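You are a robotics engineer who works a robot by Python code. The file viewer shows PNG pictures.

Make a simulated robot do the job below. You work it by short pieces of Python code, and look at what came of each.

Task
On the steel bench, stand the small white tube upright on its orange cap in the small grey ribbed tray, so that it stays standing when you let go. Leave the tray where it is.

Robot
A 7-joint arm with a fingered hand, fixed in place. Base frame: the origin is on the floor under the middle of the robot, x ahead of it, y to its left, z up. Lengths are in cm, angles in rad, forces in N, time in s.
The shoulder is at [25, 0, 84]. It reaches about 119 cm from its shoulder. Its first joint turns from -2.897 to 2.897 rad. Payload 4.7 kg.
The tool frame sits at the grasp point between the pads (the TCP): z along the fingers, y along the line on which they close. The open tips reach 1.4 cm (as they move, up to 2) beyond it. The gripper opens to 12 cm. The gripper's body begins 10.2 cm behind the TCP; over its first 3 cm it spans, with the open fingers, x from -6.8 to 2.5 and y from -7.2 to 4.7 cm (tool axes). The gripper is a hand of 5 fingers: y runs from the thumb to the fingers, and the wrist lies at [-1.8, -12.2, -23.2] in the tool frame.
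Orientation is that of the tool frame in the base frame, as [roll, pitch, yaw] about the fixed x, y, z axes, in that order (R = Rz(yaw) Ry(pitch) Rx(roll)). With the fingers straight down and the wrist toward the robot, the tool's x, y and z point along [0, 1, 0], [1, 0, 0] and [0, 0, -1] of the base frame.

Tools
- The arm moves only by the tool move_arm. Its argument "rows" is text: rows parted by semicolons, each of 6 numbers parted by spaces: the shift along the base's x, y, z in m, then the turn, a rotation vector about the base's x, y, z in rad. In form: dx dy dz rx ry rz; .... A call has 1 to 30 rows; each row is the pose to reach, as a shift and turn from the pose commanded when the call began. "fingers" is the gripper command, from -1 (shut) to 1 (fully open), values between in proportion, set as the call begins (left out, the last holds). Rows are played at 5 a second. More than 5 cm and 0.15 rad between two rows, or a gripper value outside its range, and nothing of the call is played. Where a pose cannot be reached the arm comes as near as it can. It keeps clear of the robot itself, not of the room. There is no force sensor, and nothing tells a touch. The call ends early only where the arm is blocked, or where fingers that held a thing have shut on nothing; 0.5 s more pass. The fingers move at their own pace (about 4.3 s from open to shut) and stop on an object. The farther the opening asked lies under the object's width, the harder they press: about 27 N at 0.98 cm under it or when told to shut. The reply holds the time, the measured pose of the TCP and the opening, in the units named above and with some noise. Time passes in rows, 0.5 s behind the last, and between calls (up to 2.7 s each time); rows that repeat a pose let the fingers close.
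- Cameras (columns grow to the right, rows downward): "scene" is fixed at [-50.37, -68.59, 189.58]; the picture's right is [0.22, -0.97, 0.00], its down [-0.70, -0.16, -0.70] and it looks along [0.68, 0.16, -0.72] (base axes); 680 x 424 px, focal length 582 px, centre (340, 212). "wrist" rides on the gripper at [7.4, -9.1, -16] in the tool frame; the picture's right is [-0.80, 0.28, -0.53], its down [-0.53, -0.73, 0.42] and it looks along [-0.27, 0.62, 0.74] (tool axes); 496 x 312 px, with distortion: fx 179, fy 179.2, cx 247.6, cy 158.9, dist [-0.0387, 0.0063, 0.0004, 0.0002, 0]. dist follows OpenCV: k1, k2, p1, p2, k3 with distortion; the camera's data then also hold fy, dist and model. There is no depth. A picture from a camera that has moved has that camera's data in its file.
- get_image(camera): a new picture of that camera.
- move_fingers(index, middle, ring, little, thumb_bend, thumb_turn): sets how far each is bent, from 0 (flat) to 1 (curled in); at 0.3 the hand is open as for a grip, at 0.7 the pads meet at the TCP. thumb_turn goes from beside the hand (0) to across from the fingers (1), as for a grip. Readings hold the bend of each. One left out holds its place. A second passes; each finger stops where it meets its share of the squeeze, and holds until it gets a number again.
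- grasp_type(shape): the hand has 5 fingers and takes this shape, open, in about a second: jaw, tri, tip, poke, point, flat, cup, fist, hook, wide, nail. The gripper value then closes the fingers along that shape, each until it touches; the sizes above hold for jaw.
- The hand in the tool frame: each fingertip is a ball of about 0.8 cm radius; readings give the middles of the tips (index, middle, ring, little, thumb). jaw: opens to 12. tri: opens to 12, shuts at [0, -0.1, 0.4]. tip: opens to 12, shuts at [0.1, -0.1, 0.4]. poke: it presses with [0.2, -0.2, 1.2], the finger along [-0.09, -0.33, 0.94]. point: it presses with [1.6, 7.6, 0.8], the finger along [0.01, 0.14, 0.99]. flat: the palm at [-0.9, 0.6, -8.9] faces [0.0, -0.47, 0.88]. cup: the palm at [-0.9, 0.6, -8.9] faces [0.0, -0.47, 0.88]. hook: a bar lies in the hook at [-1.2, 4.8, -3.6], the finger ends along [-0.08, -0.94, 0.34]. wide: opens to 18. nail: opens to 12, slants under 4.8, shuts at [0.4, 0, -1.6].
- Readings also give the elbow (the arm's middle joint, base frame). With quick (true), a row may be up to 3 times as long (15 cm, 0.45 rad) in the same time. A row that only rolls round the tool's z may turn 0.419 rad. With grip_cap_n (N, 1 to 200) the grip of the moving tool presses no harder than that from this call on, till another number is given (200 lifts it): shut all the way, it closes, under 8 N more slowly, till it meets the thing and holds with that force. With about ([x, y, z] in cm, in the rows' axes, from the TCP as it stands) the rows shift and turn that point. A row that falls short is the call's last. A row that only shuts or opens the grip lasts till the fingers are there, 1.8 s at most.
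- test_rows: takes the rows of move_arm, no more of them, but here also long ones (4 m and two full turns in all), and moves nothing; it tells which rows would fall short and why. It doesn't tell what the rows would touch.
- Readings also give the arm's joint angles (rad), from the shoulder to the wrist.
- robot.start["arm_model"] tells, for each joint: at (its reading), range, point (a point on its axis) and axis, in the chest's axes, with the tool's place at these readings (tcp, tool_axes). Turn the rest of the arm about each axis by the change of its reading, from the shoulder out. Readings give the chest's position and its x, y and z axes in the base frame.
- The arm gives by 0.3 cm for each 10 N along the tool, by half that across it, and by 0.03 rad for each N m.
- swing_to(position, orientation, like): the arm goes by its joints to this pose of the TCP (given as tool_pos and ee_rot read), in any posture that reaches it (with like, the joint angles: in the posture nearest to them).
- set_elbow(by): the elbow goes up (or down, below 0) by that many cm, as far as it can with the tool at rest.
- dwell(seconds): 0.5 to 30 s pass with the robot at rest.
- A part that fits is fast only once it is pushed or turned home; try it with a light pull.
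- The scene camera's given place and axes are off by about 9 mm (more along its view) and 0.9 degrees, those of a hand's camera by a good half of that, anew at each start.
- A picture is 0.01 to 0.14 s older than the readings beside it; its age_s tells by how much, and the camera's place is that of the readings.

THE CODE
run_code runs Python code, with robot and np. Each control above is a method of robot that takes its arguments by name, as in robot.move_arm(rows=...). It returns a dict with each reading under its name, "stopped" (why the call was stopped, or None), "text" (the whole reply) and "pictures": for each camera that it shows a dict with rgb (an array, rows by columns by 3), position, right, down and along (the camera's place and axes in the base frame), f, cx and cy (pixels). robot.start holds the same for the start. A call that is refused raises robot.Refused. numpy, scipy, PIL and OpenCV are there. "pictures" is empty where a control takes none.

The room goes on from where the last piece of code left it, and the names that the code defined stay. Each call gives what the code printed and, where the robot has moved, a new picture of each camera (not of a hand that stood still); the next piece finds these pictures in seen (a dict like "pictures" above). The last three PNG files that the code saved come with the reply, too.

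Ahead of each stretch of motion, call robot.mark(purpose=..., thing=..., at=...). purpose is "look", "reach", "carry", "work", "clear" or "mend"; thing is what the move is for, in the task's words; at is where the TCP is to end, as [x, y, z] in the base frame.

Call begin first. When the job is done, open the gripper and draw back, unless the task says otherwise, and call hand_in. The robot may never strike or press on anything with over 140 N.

Request:
begin()

```text
The code runs in /workdir/runs/start0.
t: 0.0
tool_pos: [64.26, -24.82, 116.64]
ee_rot: [-3.141, 0.0, 1.57]
finger_gap: 11.97
shape: jaw
bend: [0.3, 0.3, 0.3, 0.3, 0.3, 0.97]
fingertips: [[0.73, 6.83, 0.39], [-1.27, 6.81, 0.49], [-3.25, 6.92, -0.02], [-5.11, 6.76, -2.21], [-0.02, -6.91, 0.29]]
joint angles: [0.777, -0.255, 0.134, 1.613, 0.469, 1.196, -0.848]
elbow: [21.41, 3.42, 132.18]
chest position: [25.05, 0.04, 83.93]
chest axes: [[1.0, 0.0, -0.0001], [0.0, 1.0, 0.0], [0.0001, 0.0, 1.0]]
at 0 s; pictures: scene, wrist
```

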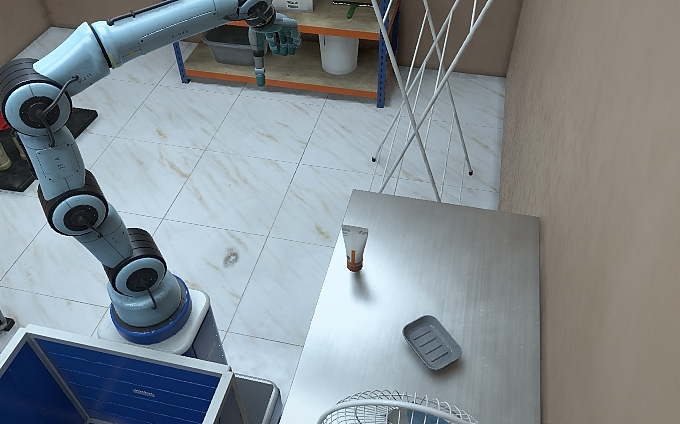

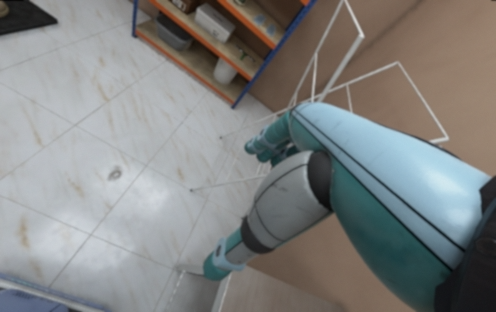

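```python
from PIL import Image
import cv2
s=robot.start
for k,v in s.items():
    if k!='pictures': print(k,v)
for c,p in s['pictures'].items():
    print(c,{k:v for k,v in p.items() if k!='rgb'})
im=s['pictures']['scene']['rgb']
Image.fromarray(im[200:400,310:490]).resize((1080,1200),Image.BICUBIC).save('a.png')
Image.fromarray(im).resize((1700,1060),Image.BICUBIC).save('b.png')
```

```text
stopped None
text t: 0.0
tool_pos: [64.26, -24.82, 116.64]
ee_rot: [-3.141, 0.0, 1.57]
finger_gap: 11.97
shape: jaw
bend: [0.3, 0.3, 0.3, 0.3, 0.3, 0.97]
fingertips: [[0.73, 6.83, 0.39], [-1.27, 6.81, 0.49], [-3.25, 6.92, -0.02], [-5.11, 6.76, -2.21], [-0.02, -6.91, 0.29]]
joint angles: [0.777, -0.255, 0.134, 1.613, 0.469, 1.196, -0.848]
elbow: [21.41, 3.42, 132.18]
chest position: [25.05, 0.04, 83.93]
chest axes: [[1.0, 0.0, -0.0001], [0.0, 1.0, 0.0], [0.0001, 0.0, 1.0]]
t 0.0
tool_pos [64.26, -24.82, 116.64]
ee_rot [-3.141, 0.0, 1.57]
finger_gap 11.97
shape jaw
bend [0.3, 0.3, 0.3, 0.3, 0.3, 0.97]
fingertips [[0.73, 6.83, 0.39], [-1.27, 6.81, 0.49], [-3.25, 6.92, -0.02], [-5.11, 6.76, -2.21], [-0.02, -6.91, 0.29]]
joint angles [0.777, -0.255, 0.134, 1.613, 0.469, 1.196, -0.848]
elbow [21.41, 3.42, 132.18]
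chest position [25.05, 0.04, 83.93]
chest axes [[1.0, 0.0, -0.0001], [0.0, 1.0, 0.0], [0.0001, 0.0, 1.0]]
arm_model {'at': [0.77615, -0.25447, 0.13422, 1.61321, 0.47019, 1.19607, -0.84893], 'range': [[-2.86234, 2.86234], [-1.46608, 2.05949], [-0.45379, 1.65806], [0.03491, 2.56563], [-2.86234, 2.86234], [-2.00713, 2.00713], [-3.00197, 3.00197]], 'point': [[-0.01, 0.0, -15.99], [-0.01, 0.0, 0.01], [-4.39, 4.3, 23.6], [-3.47, 3.39, 48.32], [6.14, -6.04, 53.63], [27.06, -26.58, 55.92], [31.27, -26.58, 50.33]], 'axis': [[0.0001, 0.0, -1.0], [0.7006, 0.7136, 0.0], [0.7006, 0.7136, 0.0], [0.7006, 0.7136, 0.0], [0.7114, -0.6985, 0.0778], [0.5994, 0.6608, 0.4517], [0.6019, -0.0001, -0.7986]], 'slides': [False, False, False, False, False, False, False], 'tcp': [39.31, -24.79, 32.69], 'tool_axes': [[0.0, 1.0, -0.0001], [1.0, 0.0, 0.0001], [0.0001, -0.0001, -1.0]]}
scene {'position': array([-50.37, -68.59, 189.58]), 'right': array([ 0.2221, -0.975 ,  0.    ]), 'down': array([-0.698 , -0.159 , -0.6982]), 'along': array([ 0.6807,  0.1551, -0.7159]), 'f': 582.5, 'cx': 340.0, 'cy': 212.0, 'age_s': 0.031}
wrist {'position': array([ 55.39, -17.32, 132.65]), 'right': array([ 0.2798, -0.8043,  0.5243]), 'down': array([-0.7335, -0.5314, -0.4237]), 'along': array([ 0.6194, -0.266 , -0.7386]), 'f': 179.0, 'cx': 247.6, 'cy': 158.9, 'fy': 179.2, 'dist': array([-0.0387,  0.0063,  0.0004,  0.0002,  0.    ]), 'model': 'radial', 'age_s': 0.017}
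at 0 s; pictures: a.png, b.png
```

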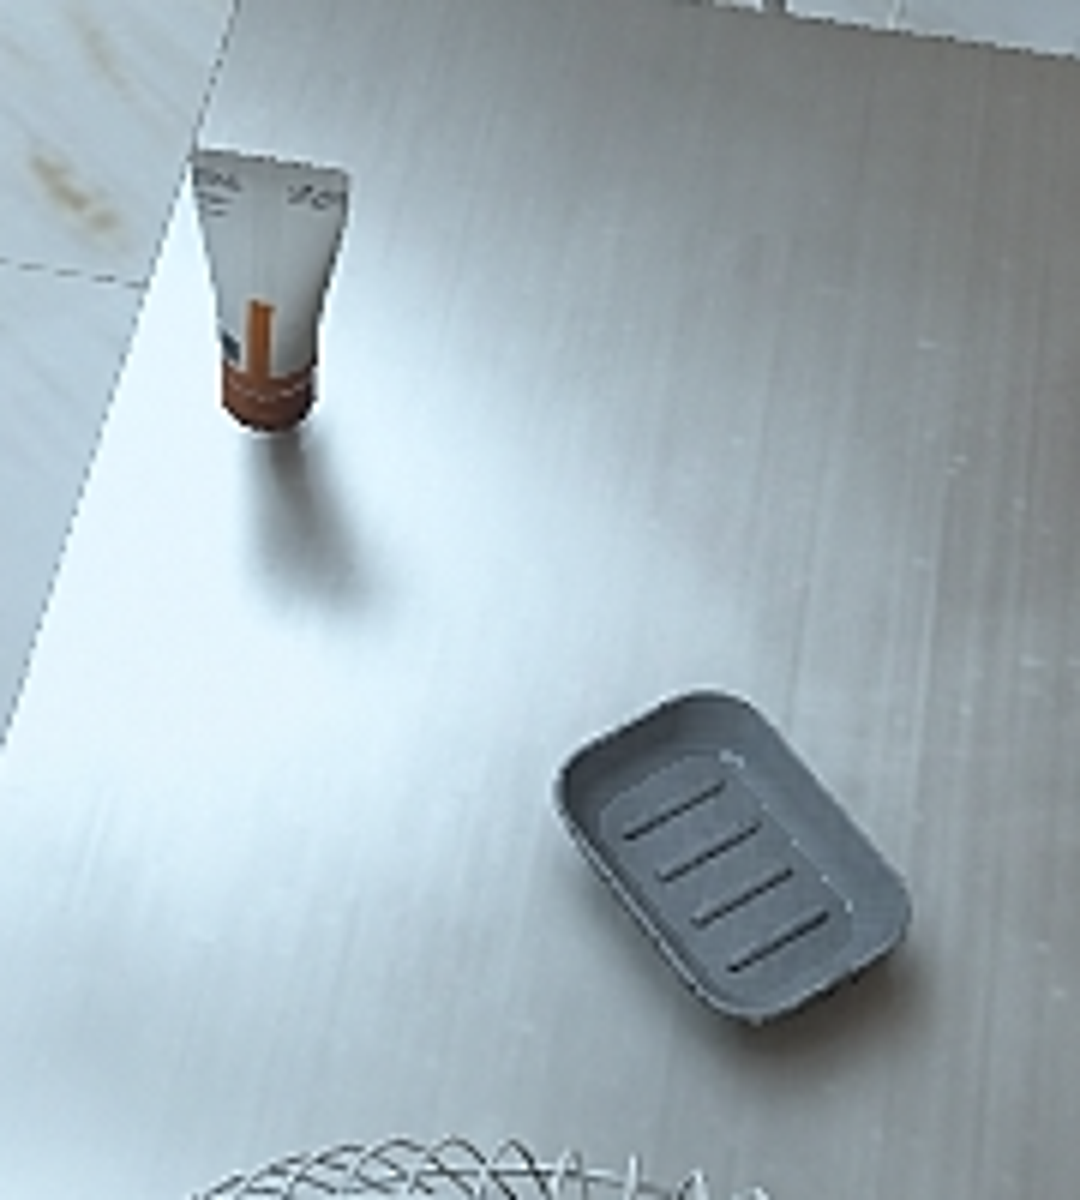

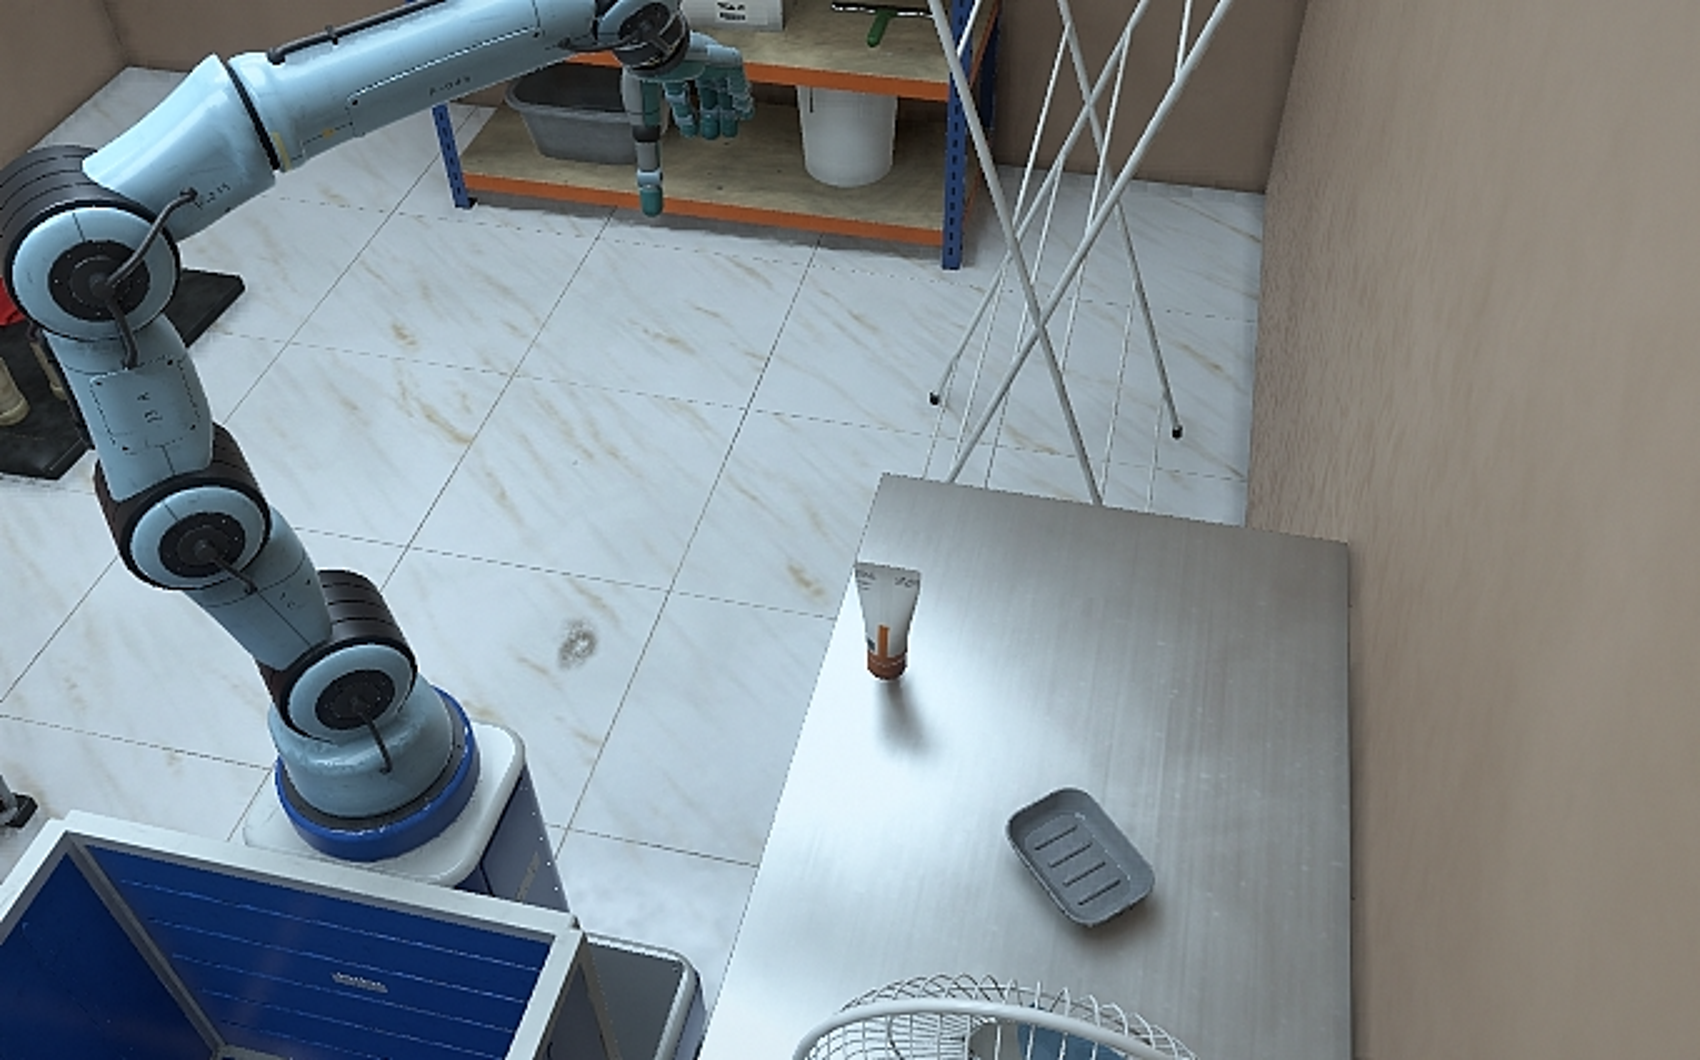

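```python
from scipy.spatial.transform import Rotation as Rot
def ray(p,u,v):
    if 'dist' in p:
        K=np.array([[p['f'],0,p['cx']],[0,p['fy'],p['cy']],[0,0,1]])
        x,y=cv2.undistortPointsIter(np.array([[[u,v]]],float),K,np.array(p['dist']),None,None,(3,100,1e-9))[0,0]
    else:
        x,y=(u-p['cx'])/p['f'],(v-p['cy'])/p['f']
    d=p['along']+x*p['right']+y*p['down']
    return np.array(p['position']),d/np.linalg.norm(d)
def proj(p,X):
    X=np.atleast_2d(X)-p['position']
    c=np.stack([X@p['right'],X@p['down'],X@p['along']],1)
    if 'dist' in p:
        K=np.array([[p['f'],0,p['cx']],[0,p['fy'],p['cy']],[0,0,1]])
        return cv2.projectPoints(c,np.zeros(3),np.zeros(3),K,np.array(p['dist']))[0][:,0]
    return np.stack([p['cx']+p['f']*c[:,0]/c[:,2],p['cy']+p['f']*c[:,1]/c[:,2]],1)
def onz(p,u,v,z):
    o,d=ray(p,u,v); return o+d*(z-o[2])/d[2]
def tri(rs):
    A=np.zeros((3,3));b=np.zeros(3)
    for o,d in rs:
        M=np.eye(3)-np.outer(d,d);A+=M;b+=M@o
    X=np.linalg.solve(A,b)
    return X,[np.linalg.norm(np.cross(X-o,d)) for o,d in rs]
def crop(p,x0,y0,x1,y1,k,name):
    Image.fromarray(p['rgb'][y0:y1,x0:x1]).resize(((x1-x0)*k,(y1-y0)*k),Image.BICUBIC).save(name)
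S0=s['pictures']['scene'];W0=s['pictures']['wrist']
crop(W0,130,200,380,312,6,'a.png')
for z in [60,70,75,80,85,90]:
    c=onz(S0,353,189.5,z)
    print(z,c.round(1),proj(W0,c).round(),onz(S0,539.5,217,z).round(1),proj(W0,onz(S0,539.5,217,z)).round(),'tube',onz(S0,354.7,266.5,z).round(1),'tray',onz(S0,431,346,z).round(1))
R=Rot.from_euler('xyz',s['ee_rot']).as_matrix()
tips=np.array(s['fingertips'])@R.T+s['tool_pos']
print(proj(S0,tips),proj(W0,tips))
crop(S0,220,0,330,100,10,'b.png')
```

```text
60 [ 83.7 -42.4  60. ] [[225. 212.]] [  84.4 -100.9   60. ] [[318. 260.]] tube [ 52.6 -49.4  60. ] tray [ 31.7 -73.6  60. ]
70 [ 73.3 -44.4  70. ] [[231. 235.]] [ 74.  -98.4  70. ] [[330. 282.]] tube [ 44.7 -50.9  70. ] tray [ 25.3 -73.2  70. ]
75 [ 68.1 -45.4  75. ] [[235. 251.]] [ 68.8 -97.2  75. ] [[339. 297.]] tube [ 40.7 -51.6  75. ] tray [ 22.2 -73.   75. ]
80 [ 63.  -46.4  80. ] [[240. 270.]] [ 63.6 -95.9  80. ] [[349. 314.]] tube [ 36.7 -52.4  80. ] tray [ 19.  -72.8  80. ]
85 [ 57.8 -47.4  85. ] [[247. 294.]] [ 58.4 -94.7  85. ] [[361. 335.]] tube [ 32.8 -53.1  85. ] tray [ 15.8 -72.6  85. ]
90 [ 52.6 -48.4  90. ] [[256. 326.]] [ 53.2 -93.4  90. ] [[377. 362.]] tube [ 28.8 -53.9  90. ] tray [ 12.7 -72.4  90. ]
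[[272.73876278  45.33313616]
 [280.60774432  46.69026965]
 [288.41858633  45.50714997]
 [295.12673271  38.46608507]
 [257.64870784  75.66720297]] [[257.00001342 151.58496668]
 [268.21152809 160.0516591 ]
 [281.82991713 165.57789686]
 [303.50501179 167.28450115]
 [225.02687098 268.53822113]]
at 0 s; pictures: a.png, b.png
```

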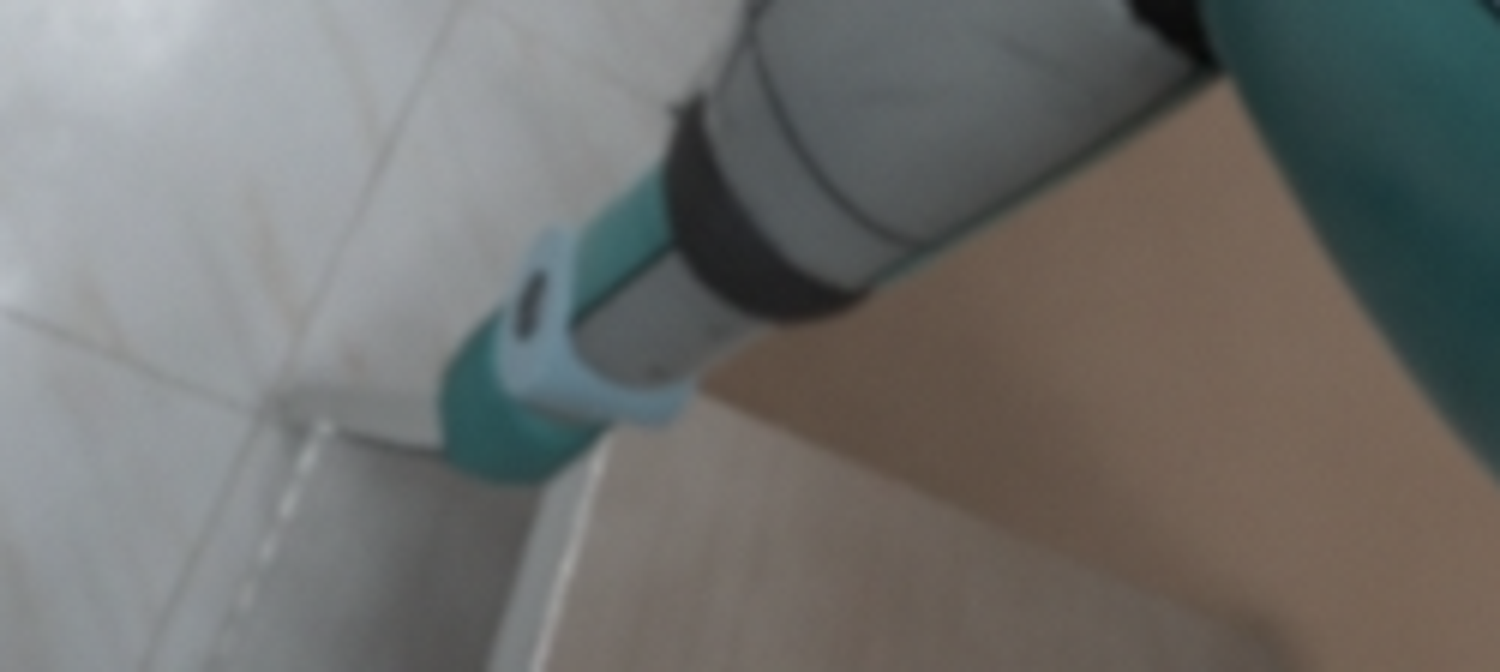

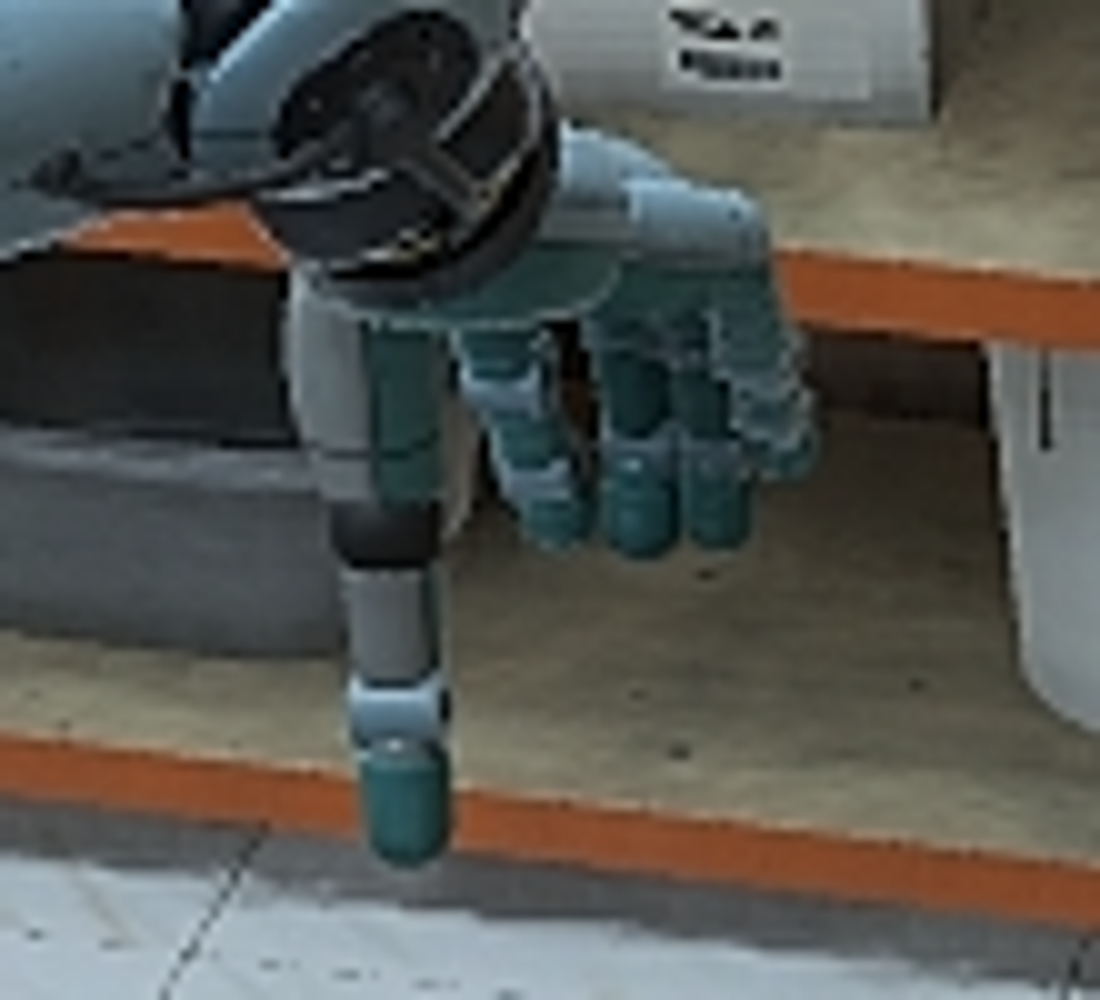

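```python
def grab(cam,n=4):
    rs=[robot.get_image(camera=cam) for _ in range(n)]
    ps=[r['pictures'][cam] for r in rs]
    p=dict(ps[-1]); p['rgb']=np.mean([q['rgb'].astype(float) for q in ps],0).round().astype(np.uint8)
    for k in ['position','right','down','along']: p[k]=np.mean([q[k] for q in ps],0)
    p['rs']=[{k:v for k,v in r.items() if k!='pictures'} for r in rs]
    return p
S0=grab('scene');W0=grab('wrist')
print(S0['rs'][-1])
crop(S0,330,218,380,280,18,'a.png')
crop(S0,395,308,470,378,16,'b.png')
off=np.array([2.8,5.2])
print(tri([ray(S0,352.7-off[0],189.2-off[1]),ray(W0,234.2,259.6)]))
for z in [75,77,79]:
    b=onz(S0,354.5-off[0],265.8-off[1],z)
    o,d=ray(S0,354.6-off[0],226.3-off[1]); t=(b[0]-o[0])/d[0]
    print(z,b,o+t*d,onz(S0,431-off[0],345.5-off[1],z+0.5))
```

```text
{'stopped': None, 'text': 'taken', 'taken': ''}
(array([ 65.31507322, -44.54707303,  79.04684626]), [np.float64(0.6084389823517371), np.float64(0.6084389823517277)])
75 [ 42.41913273 -50.49610296  75.        ] [ 42.41913273 -50.30656396  89.56464138] [ 23.16487219 -72.20408889  75.5       ]
77 [ 40.79949348 -50.81193289  77.        ] [ 40.79949348 -50.62570231  91.31041479] [ 21.8756914  -72.14072828  77.5       ]
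79 [ 39.17985422 -51.12776283  79.        ] [ 39.17985422 -50.94484066  93.0561882 ] [ 20.58651061 -72.07736768  79.5       ]
at 0 s; pictures: a.png, b.png
```

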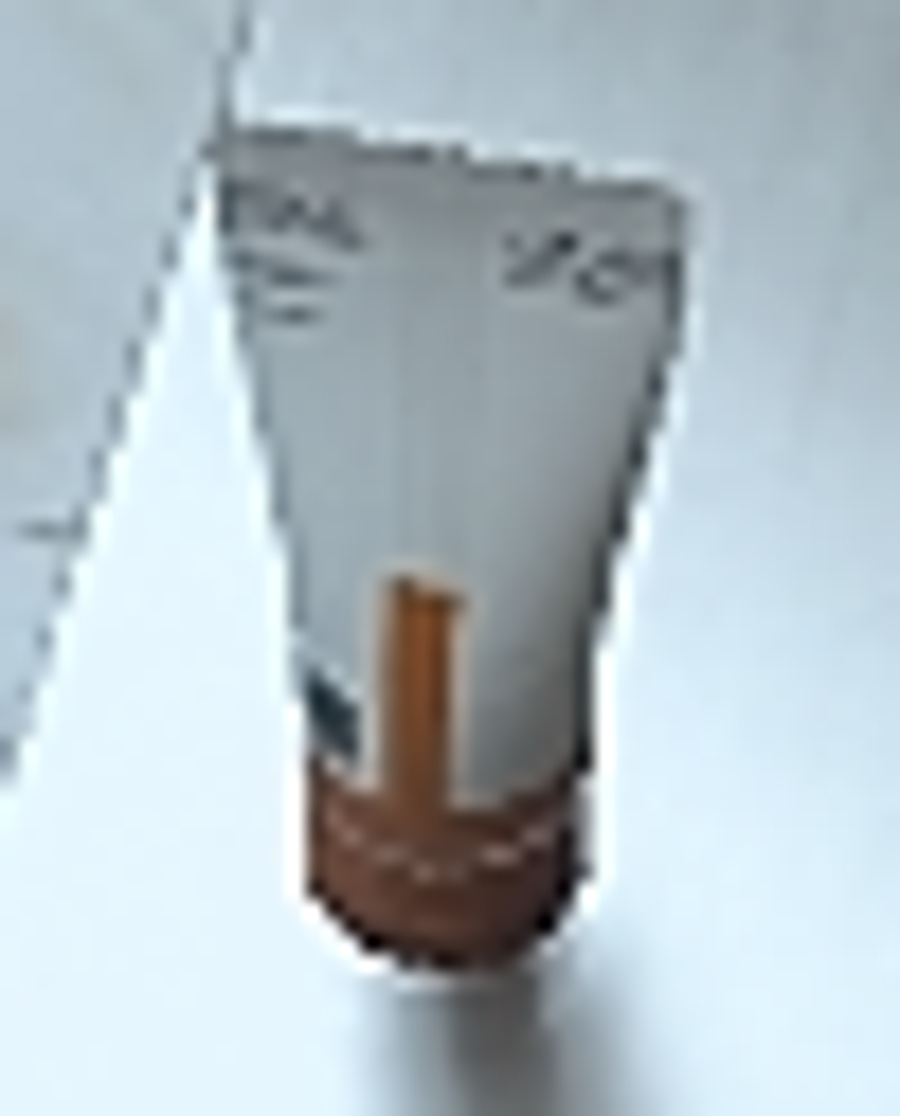

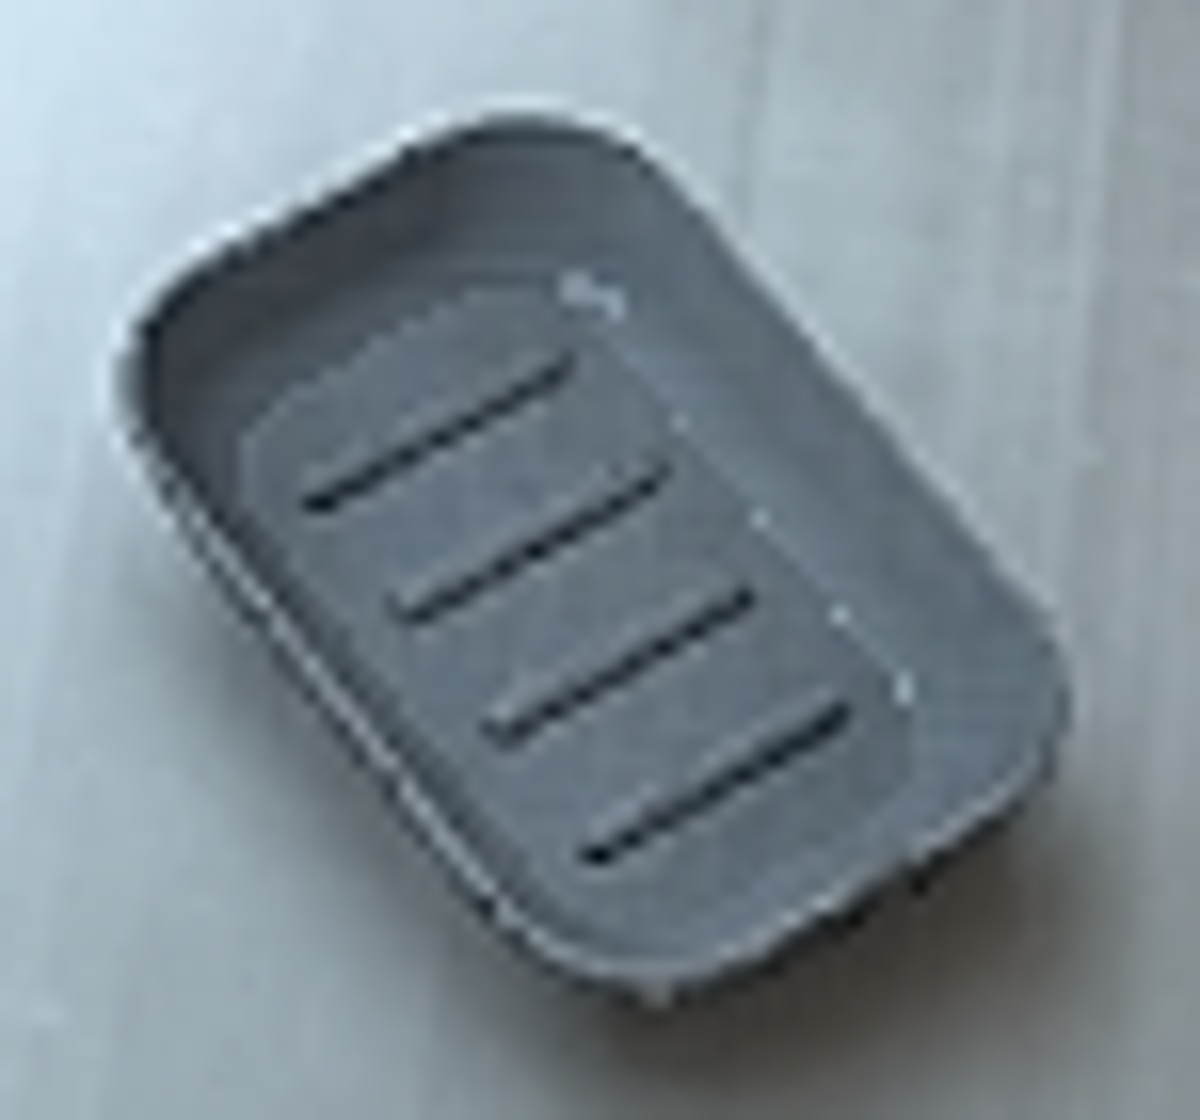

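```python
cmdP=np.array([64.3,-24.8,116.65]); R0=np.array([[0,1,0],[1,0,0],[0,0,-1.]]); cmdR=R0.copy()
def mkrows(P,Rm,n,hold=0):
    d=(np.array(P)-cmdP)/100; rv=Rot.from_matrix(Rm@cmdR.T).as_rotvec()
    ts=np.arange(1,n+1)/n; ss=list(0.5-0.5*np.cos(np.pi*ts))+[1]*hold
    return '; '.join(' '.join('%.5f'%x for x in np.r_[d*a,rv*a]) for a in ss)
def go(P,Rm=None,n=10,hold=0,**kw):
    global cmdP,cmdR,last
    if Rm is None: Rm=cmdR
    last=robot.move_arm(rows=mkrows(P,Rm,n,hold),**kw)
    cmdP=np.array(P,float);cmdR=Rm.copy()
    print(last['text'],last['stopped'])
    return last
Rz=lambda a:Rot.from_euler('z',a,degrees=True).as_matrix()
print(robot.test_rows(rows=mkrows([39.2,-51,88],R0,10))['text'])
rows=mkrows([39.2,-51,95],R0,1)+'; '+mkrows([20.6,-72,89],Rz(-70)@R0,1)
print(robot.test_rows(rows=rows)['text'])
robot.mark(purpose='reach',thing='small white tube',at=[39.2,-51,88.5])
r=robot.grasp_type(shape='tri');print(r['text'])
r1=go([44,-46,104],n=14,fingers=0.3)
S1=grab('scene');W1=grab('wrist')
crop(W1,0,0,496,312,3,'a.png')
```

```text
every row is in reach
fingertips at the last pose, as now bent (base frame): [[46.0, -50.3, 87.6], [46.0, -52.3, 87.5], [46.1, -54.3, 88.0], [45.9, -56.1, 90.2], [32.3, -51.0, 87.7]]
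every row is in reach
fingertips at the last pose, as now bent (base frame): [[23.6, -78.1, 88.6], [21.7, -78.8, 88.5], [19.9, -79.6, 89.0], [18.1, -80.0, 91.2], [18.3, -65.5, 88.7]]
t: 0.9
tool_pos: [64.25, -24.82, 116.64]
ee_rot: [-3.141, 0.0, 1.57]
finger_gap: 11.82
shape: tri
bend: [0.31, 0.3, 0.94, 0.92, 0.31, 0.97]
fingertips: [[0.94, 6.82, 0.38], [-1.06, 6.8, 0.46], [-3.01, -0.82, -6.3], [-4.41, -0.99, -6.66], [-0.02, -6.99, 0.15]]
joint angles: [0.777, -0.255, 0.134, 1.613, 0.469, 1.196, -0.848]
elbow: [21.41, 3.42, 132.18]
chest position: [25.05, 0.04, 83.93]
chest axes: [[1.0, 0.0, -0.0001], [0.0, 1.0, 0.0], [0.0001, 0.0, 1.0]]
t: 4.2
tool_pos: [43.91, -46.03, 104.0]
ee_rot: [3.14, -0.002, 1.57]
finger_gap: 7.9
shape: tri
bend: [0.44, 0.44, 0.95, 0.96, 0.44, 0.99]
fingertips: [[1.0, 4.71, 0.5], [-0.86, 4.78, 0.47], [-2.95, -0.78, -6.48], [-4.29, -1.07, -7.32], [0.0, -4.79, 0.34]]
joint angles: [1.431, -0.115, 0.262, 1.625, 0.661, 1.328, -1.583]
elbow: [25.48, -4.9, 131.96]
joints allow a turn about the tool's z of: [3.84, -1.396]
chest position: [25.05, 0.03, 83.93]
chest axes: [[1.0, 0.0, -0.0001], [0.0, 1.0, 0.0001], [0.0001, -0.0001, 1.0]] None
at 4 s; pictures: scene, wrist, a.png
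```

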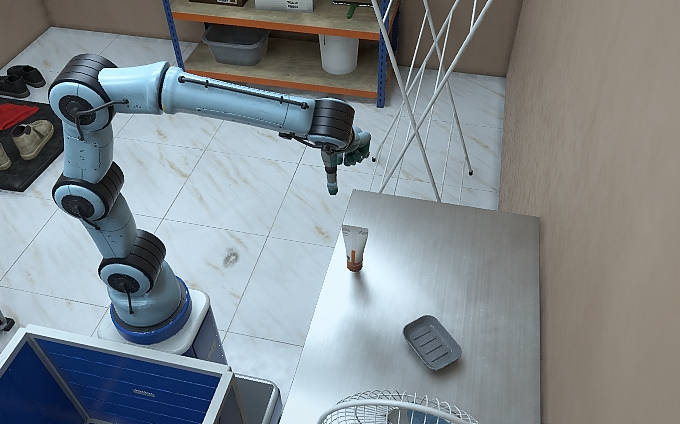

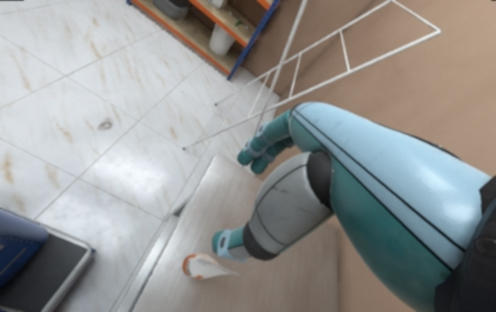

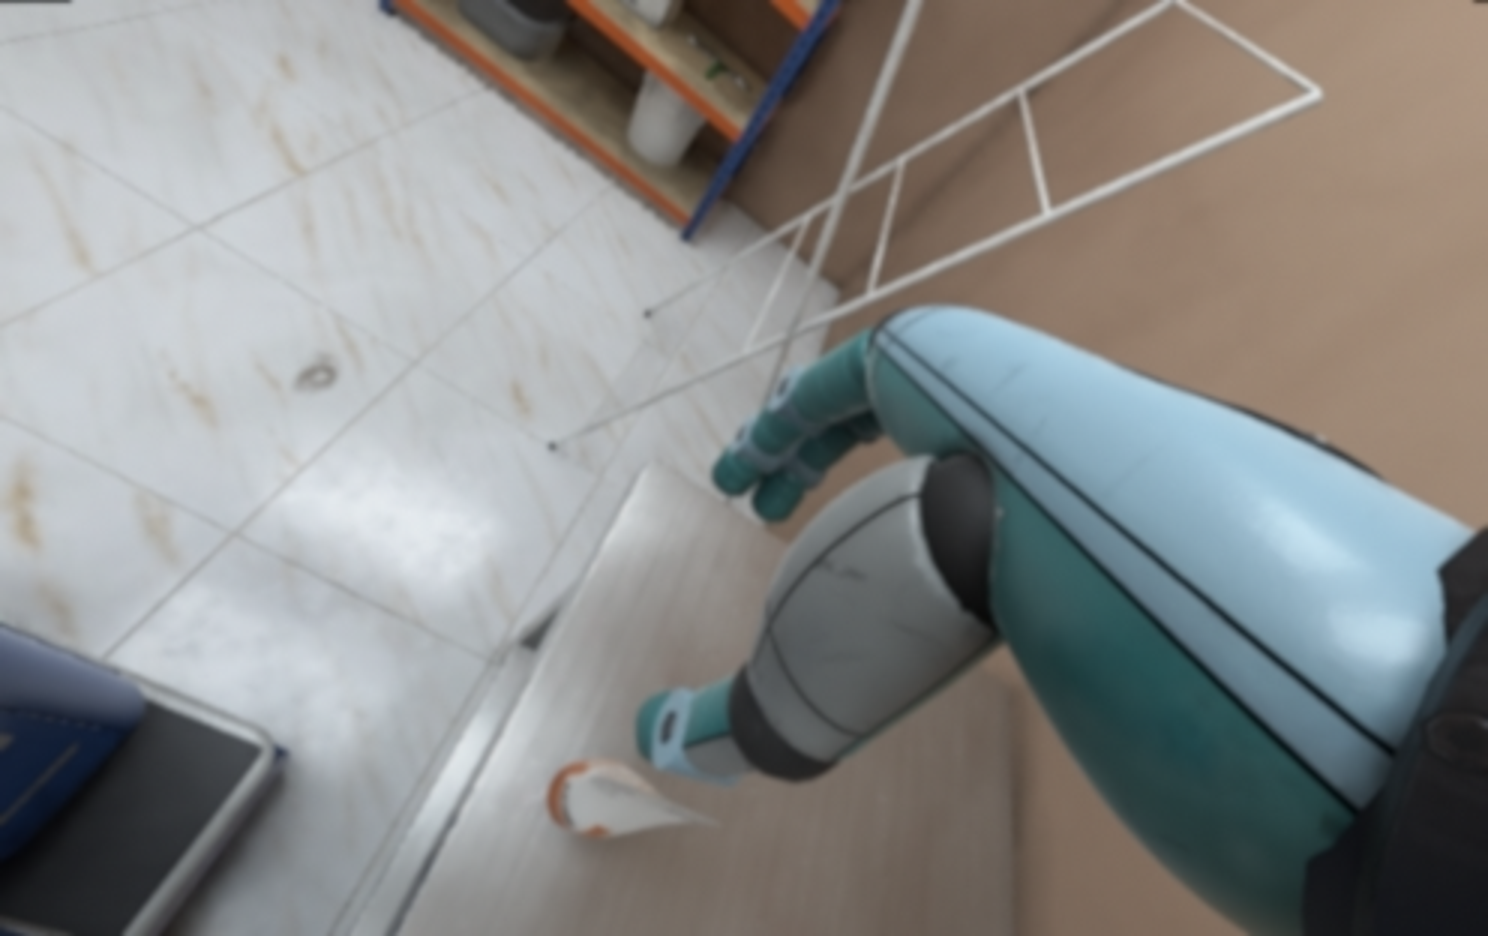

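```python
def cropc(p,x0,y0,x1,y1,k,name,pts=None,lines=None,st=True):
    a=p['rgb'][y0:y1,x0:x1].astype(float)
    if st:
        lo,hi=np.percentile(a,0.5),np.percentile(a,99.9); a=np.clip((a-lo)/(hi-lo)*255,0,255)
    a=np.array(Image.fromarray(a.astype(np.uint8)).resize(((x1-x0)*k,(y1-y0)*k),Image.BICUBIC))
    if pts is not None:
        for u,v in pts: cv2.circle(a,(int((u-x0)*k),int((v-y0)*k)),3,(255,0,0),-1)
    if lines is not None:
        for L in lines: cv2.polylines(a,[((np.array(L)-[x0,y0])*k).round().astype(np.int32)],False,(0,255,0),1)
    Image.fromarray(a).save(name)
cropc(W1,170,220,260,290,14,'a.png')
cropc(W1,50,50,290,230,6,'b.png')
cropc(W0,50,80,290,290,6,'c.png')
```

```text
at 4 s; pictures: a.png, b.png, c.png
```

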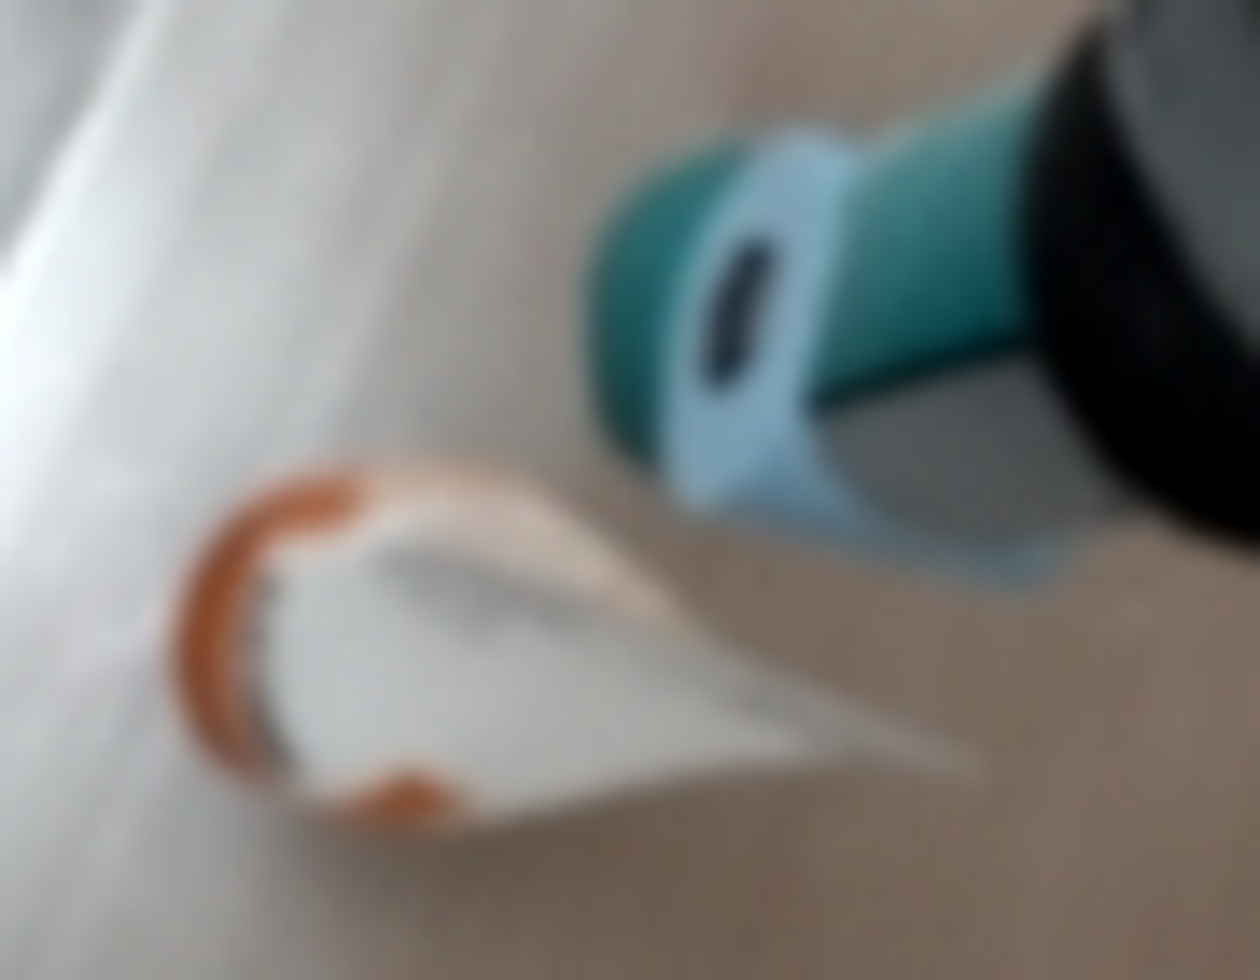

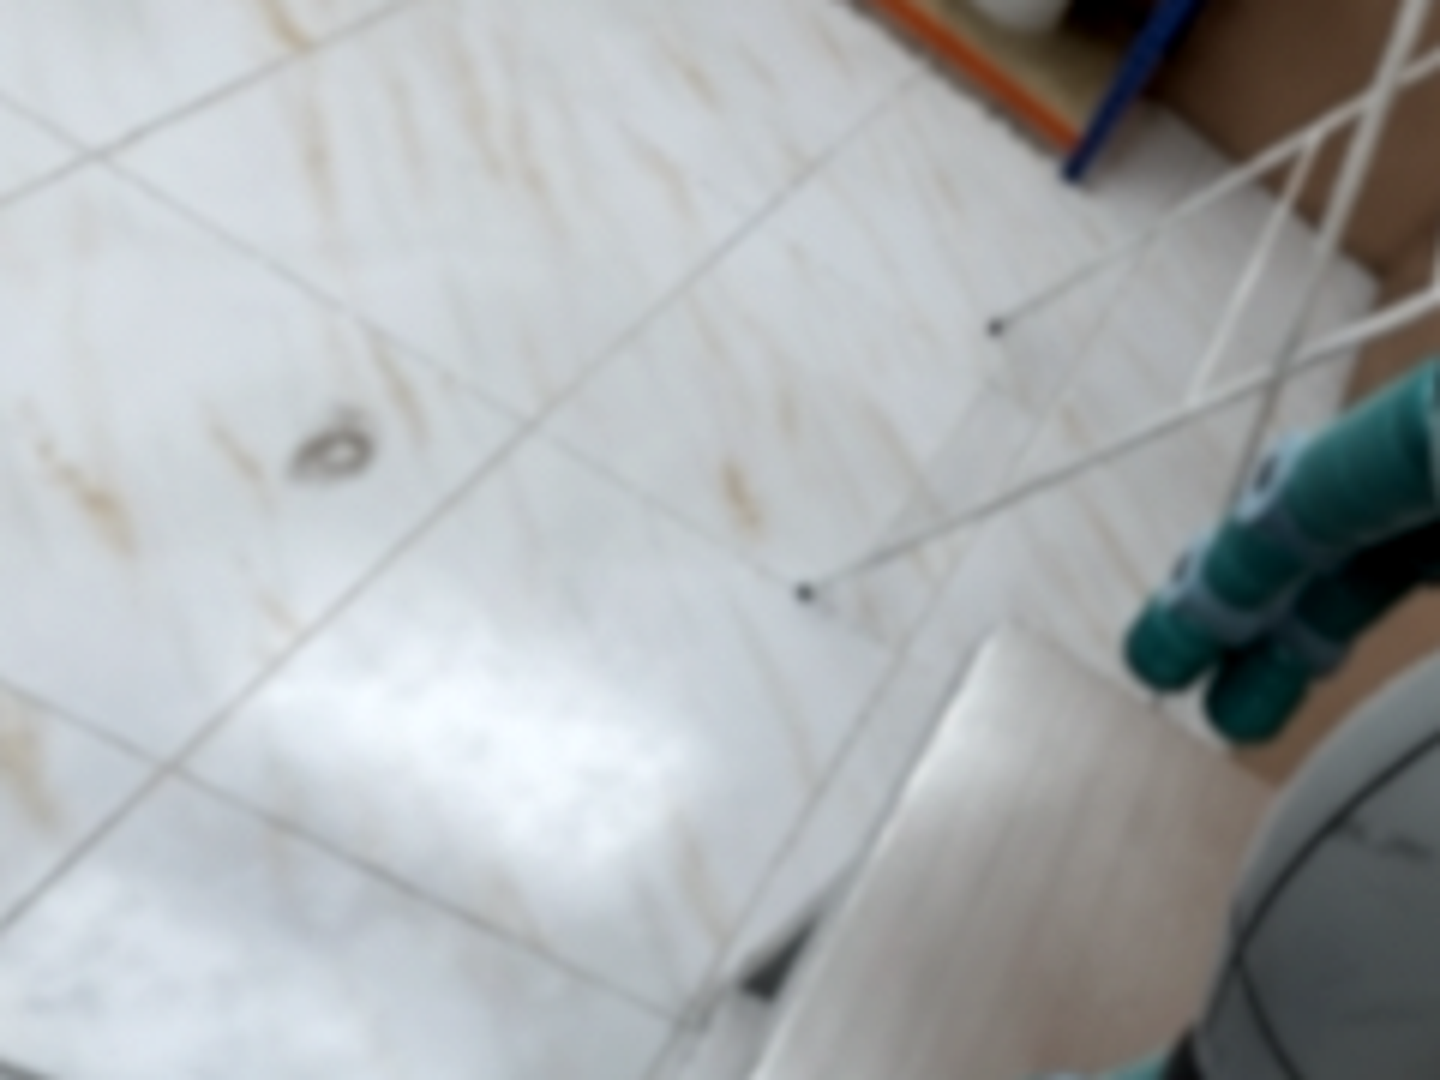

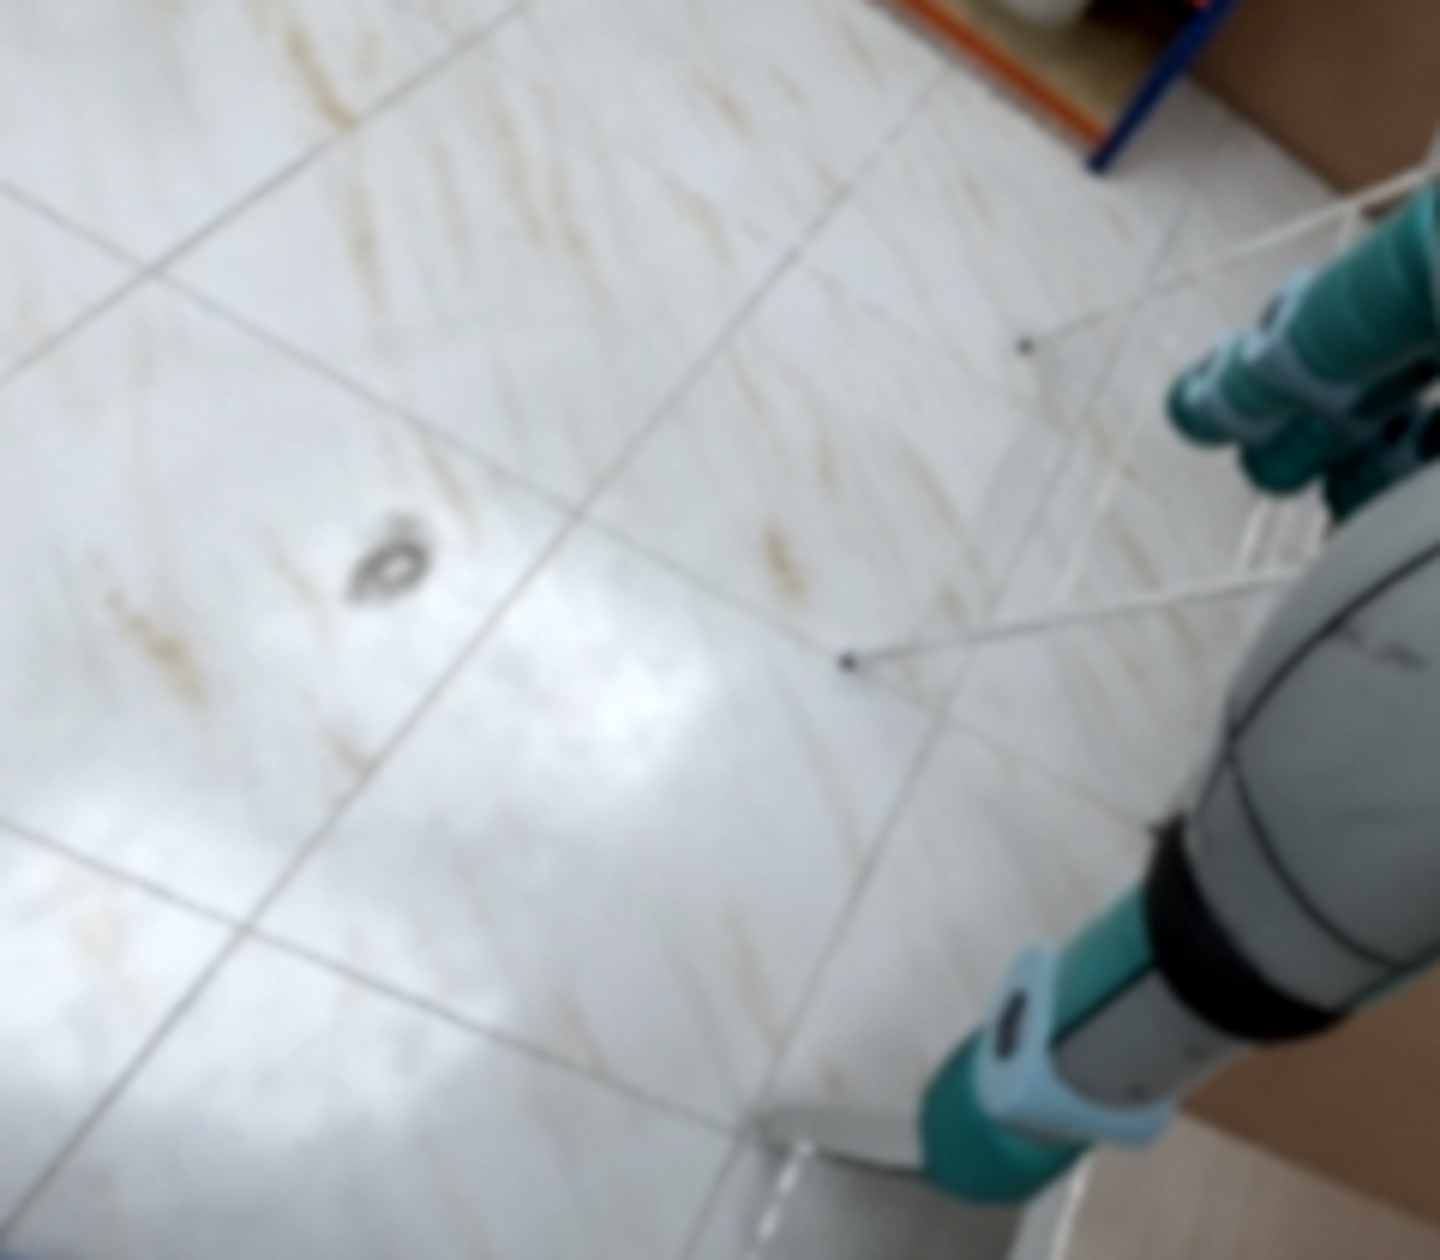

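```python
cropc(S0,180,80,400,280,6,'a.png')
cropc(S1,310,130,390,210,14,'b.png')
cropc(S0,190,280,320,424,8,'c.png')
```

```text
at 4 s; pictures: a.png, b.png, c.png
```

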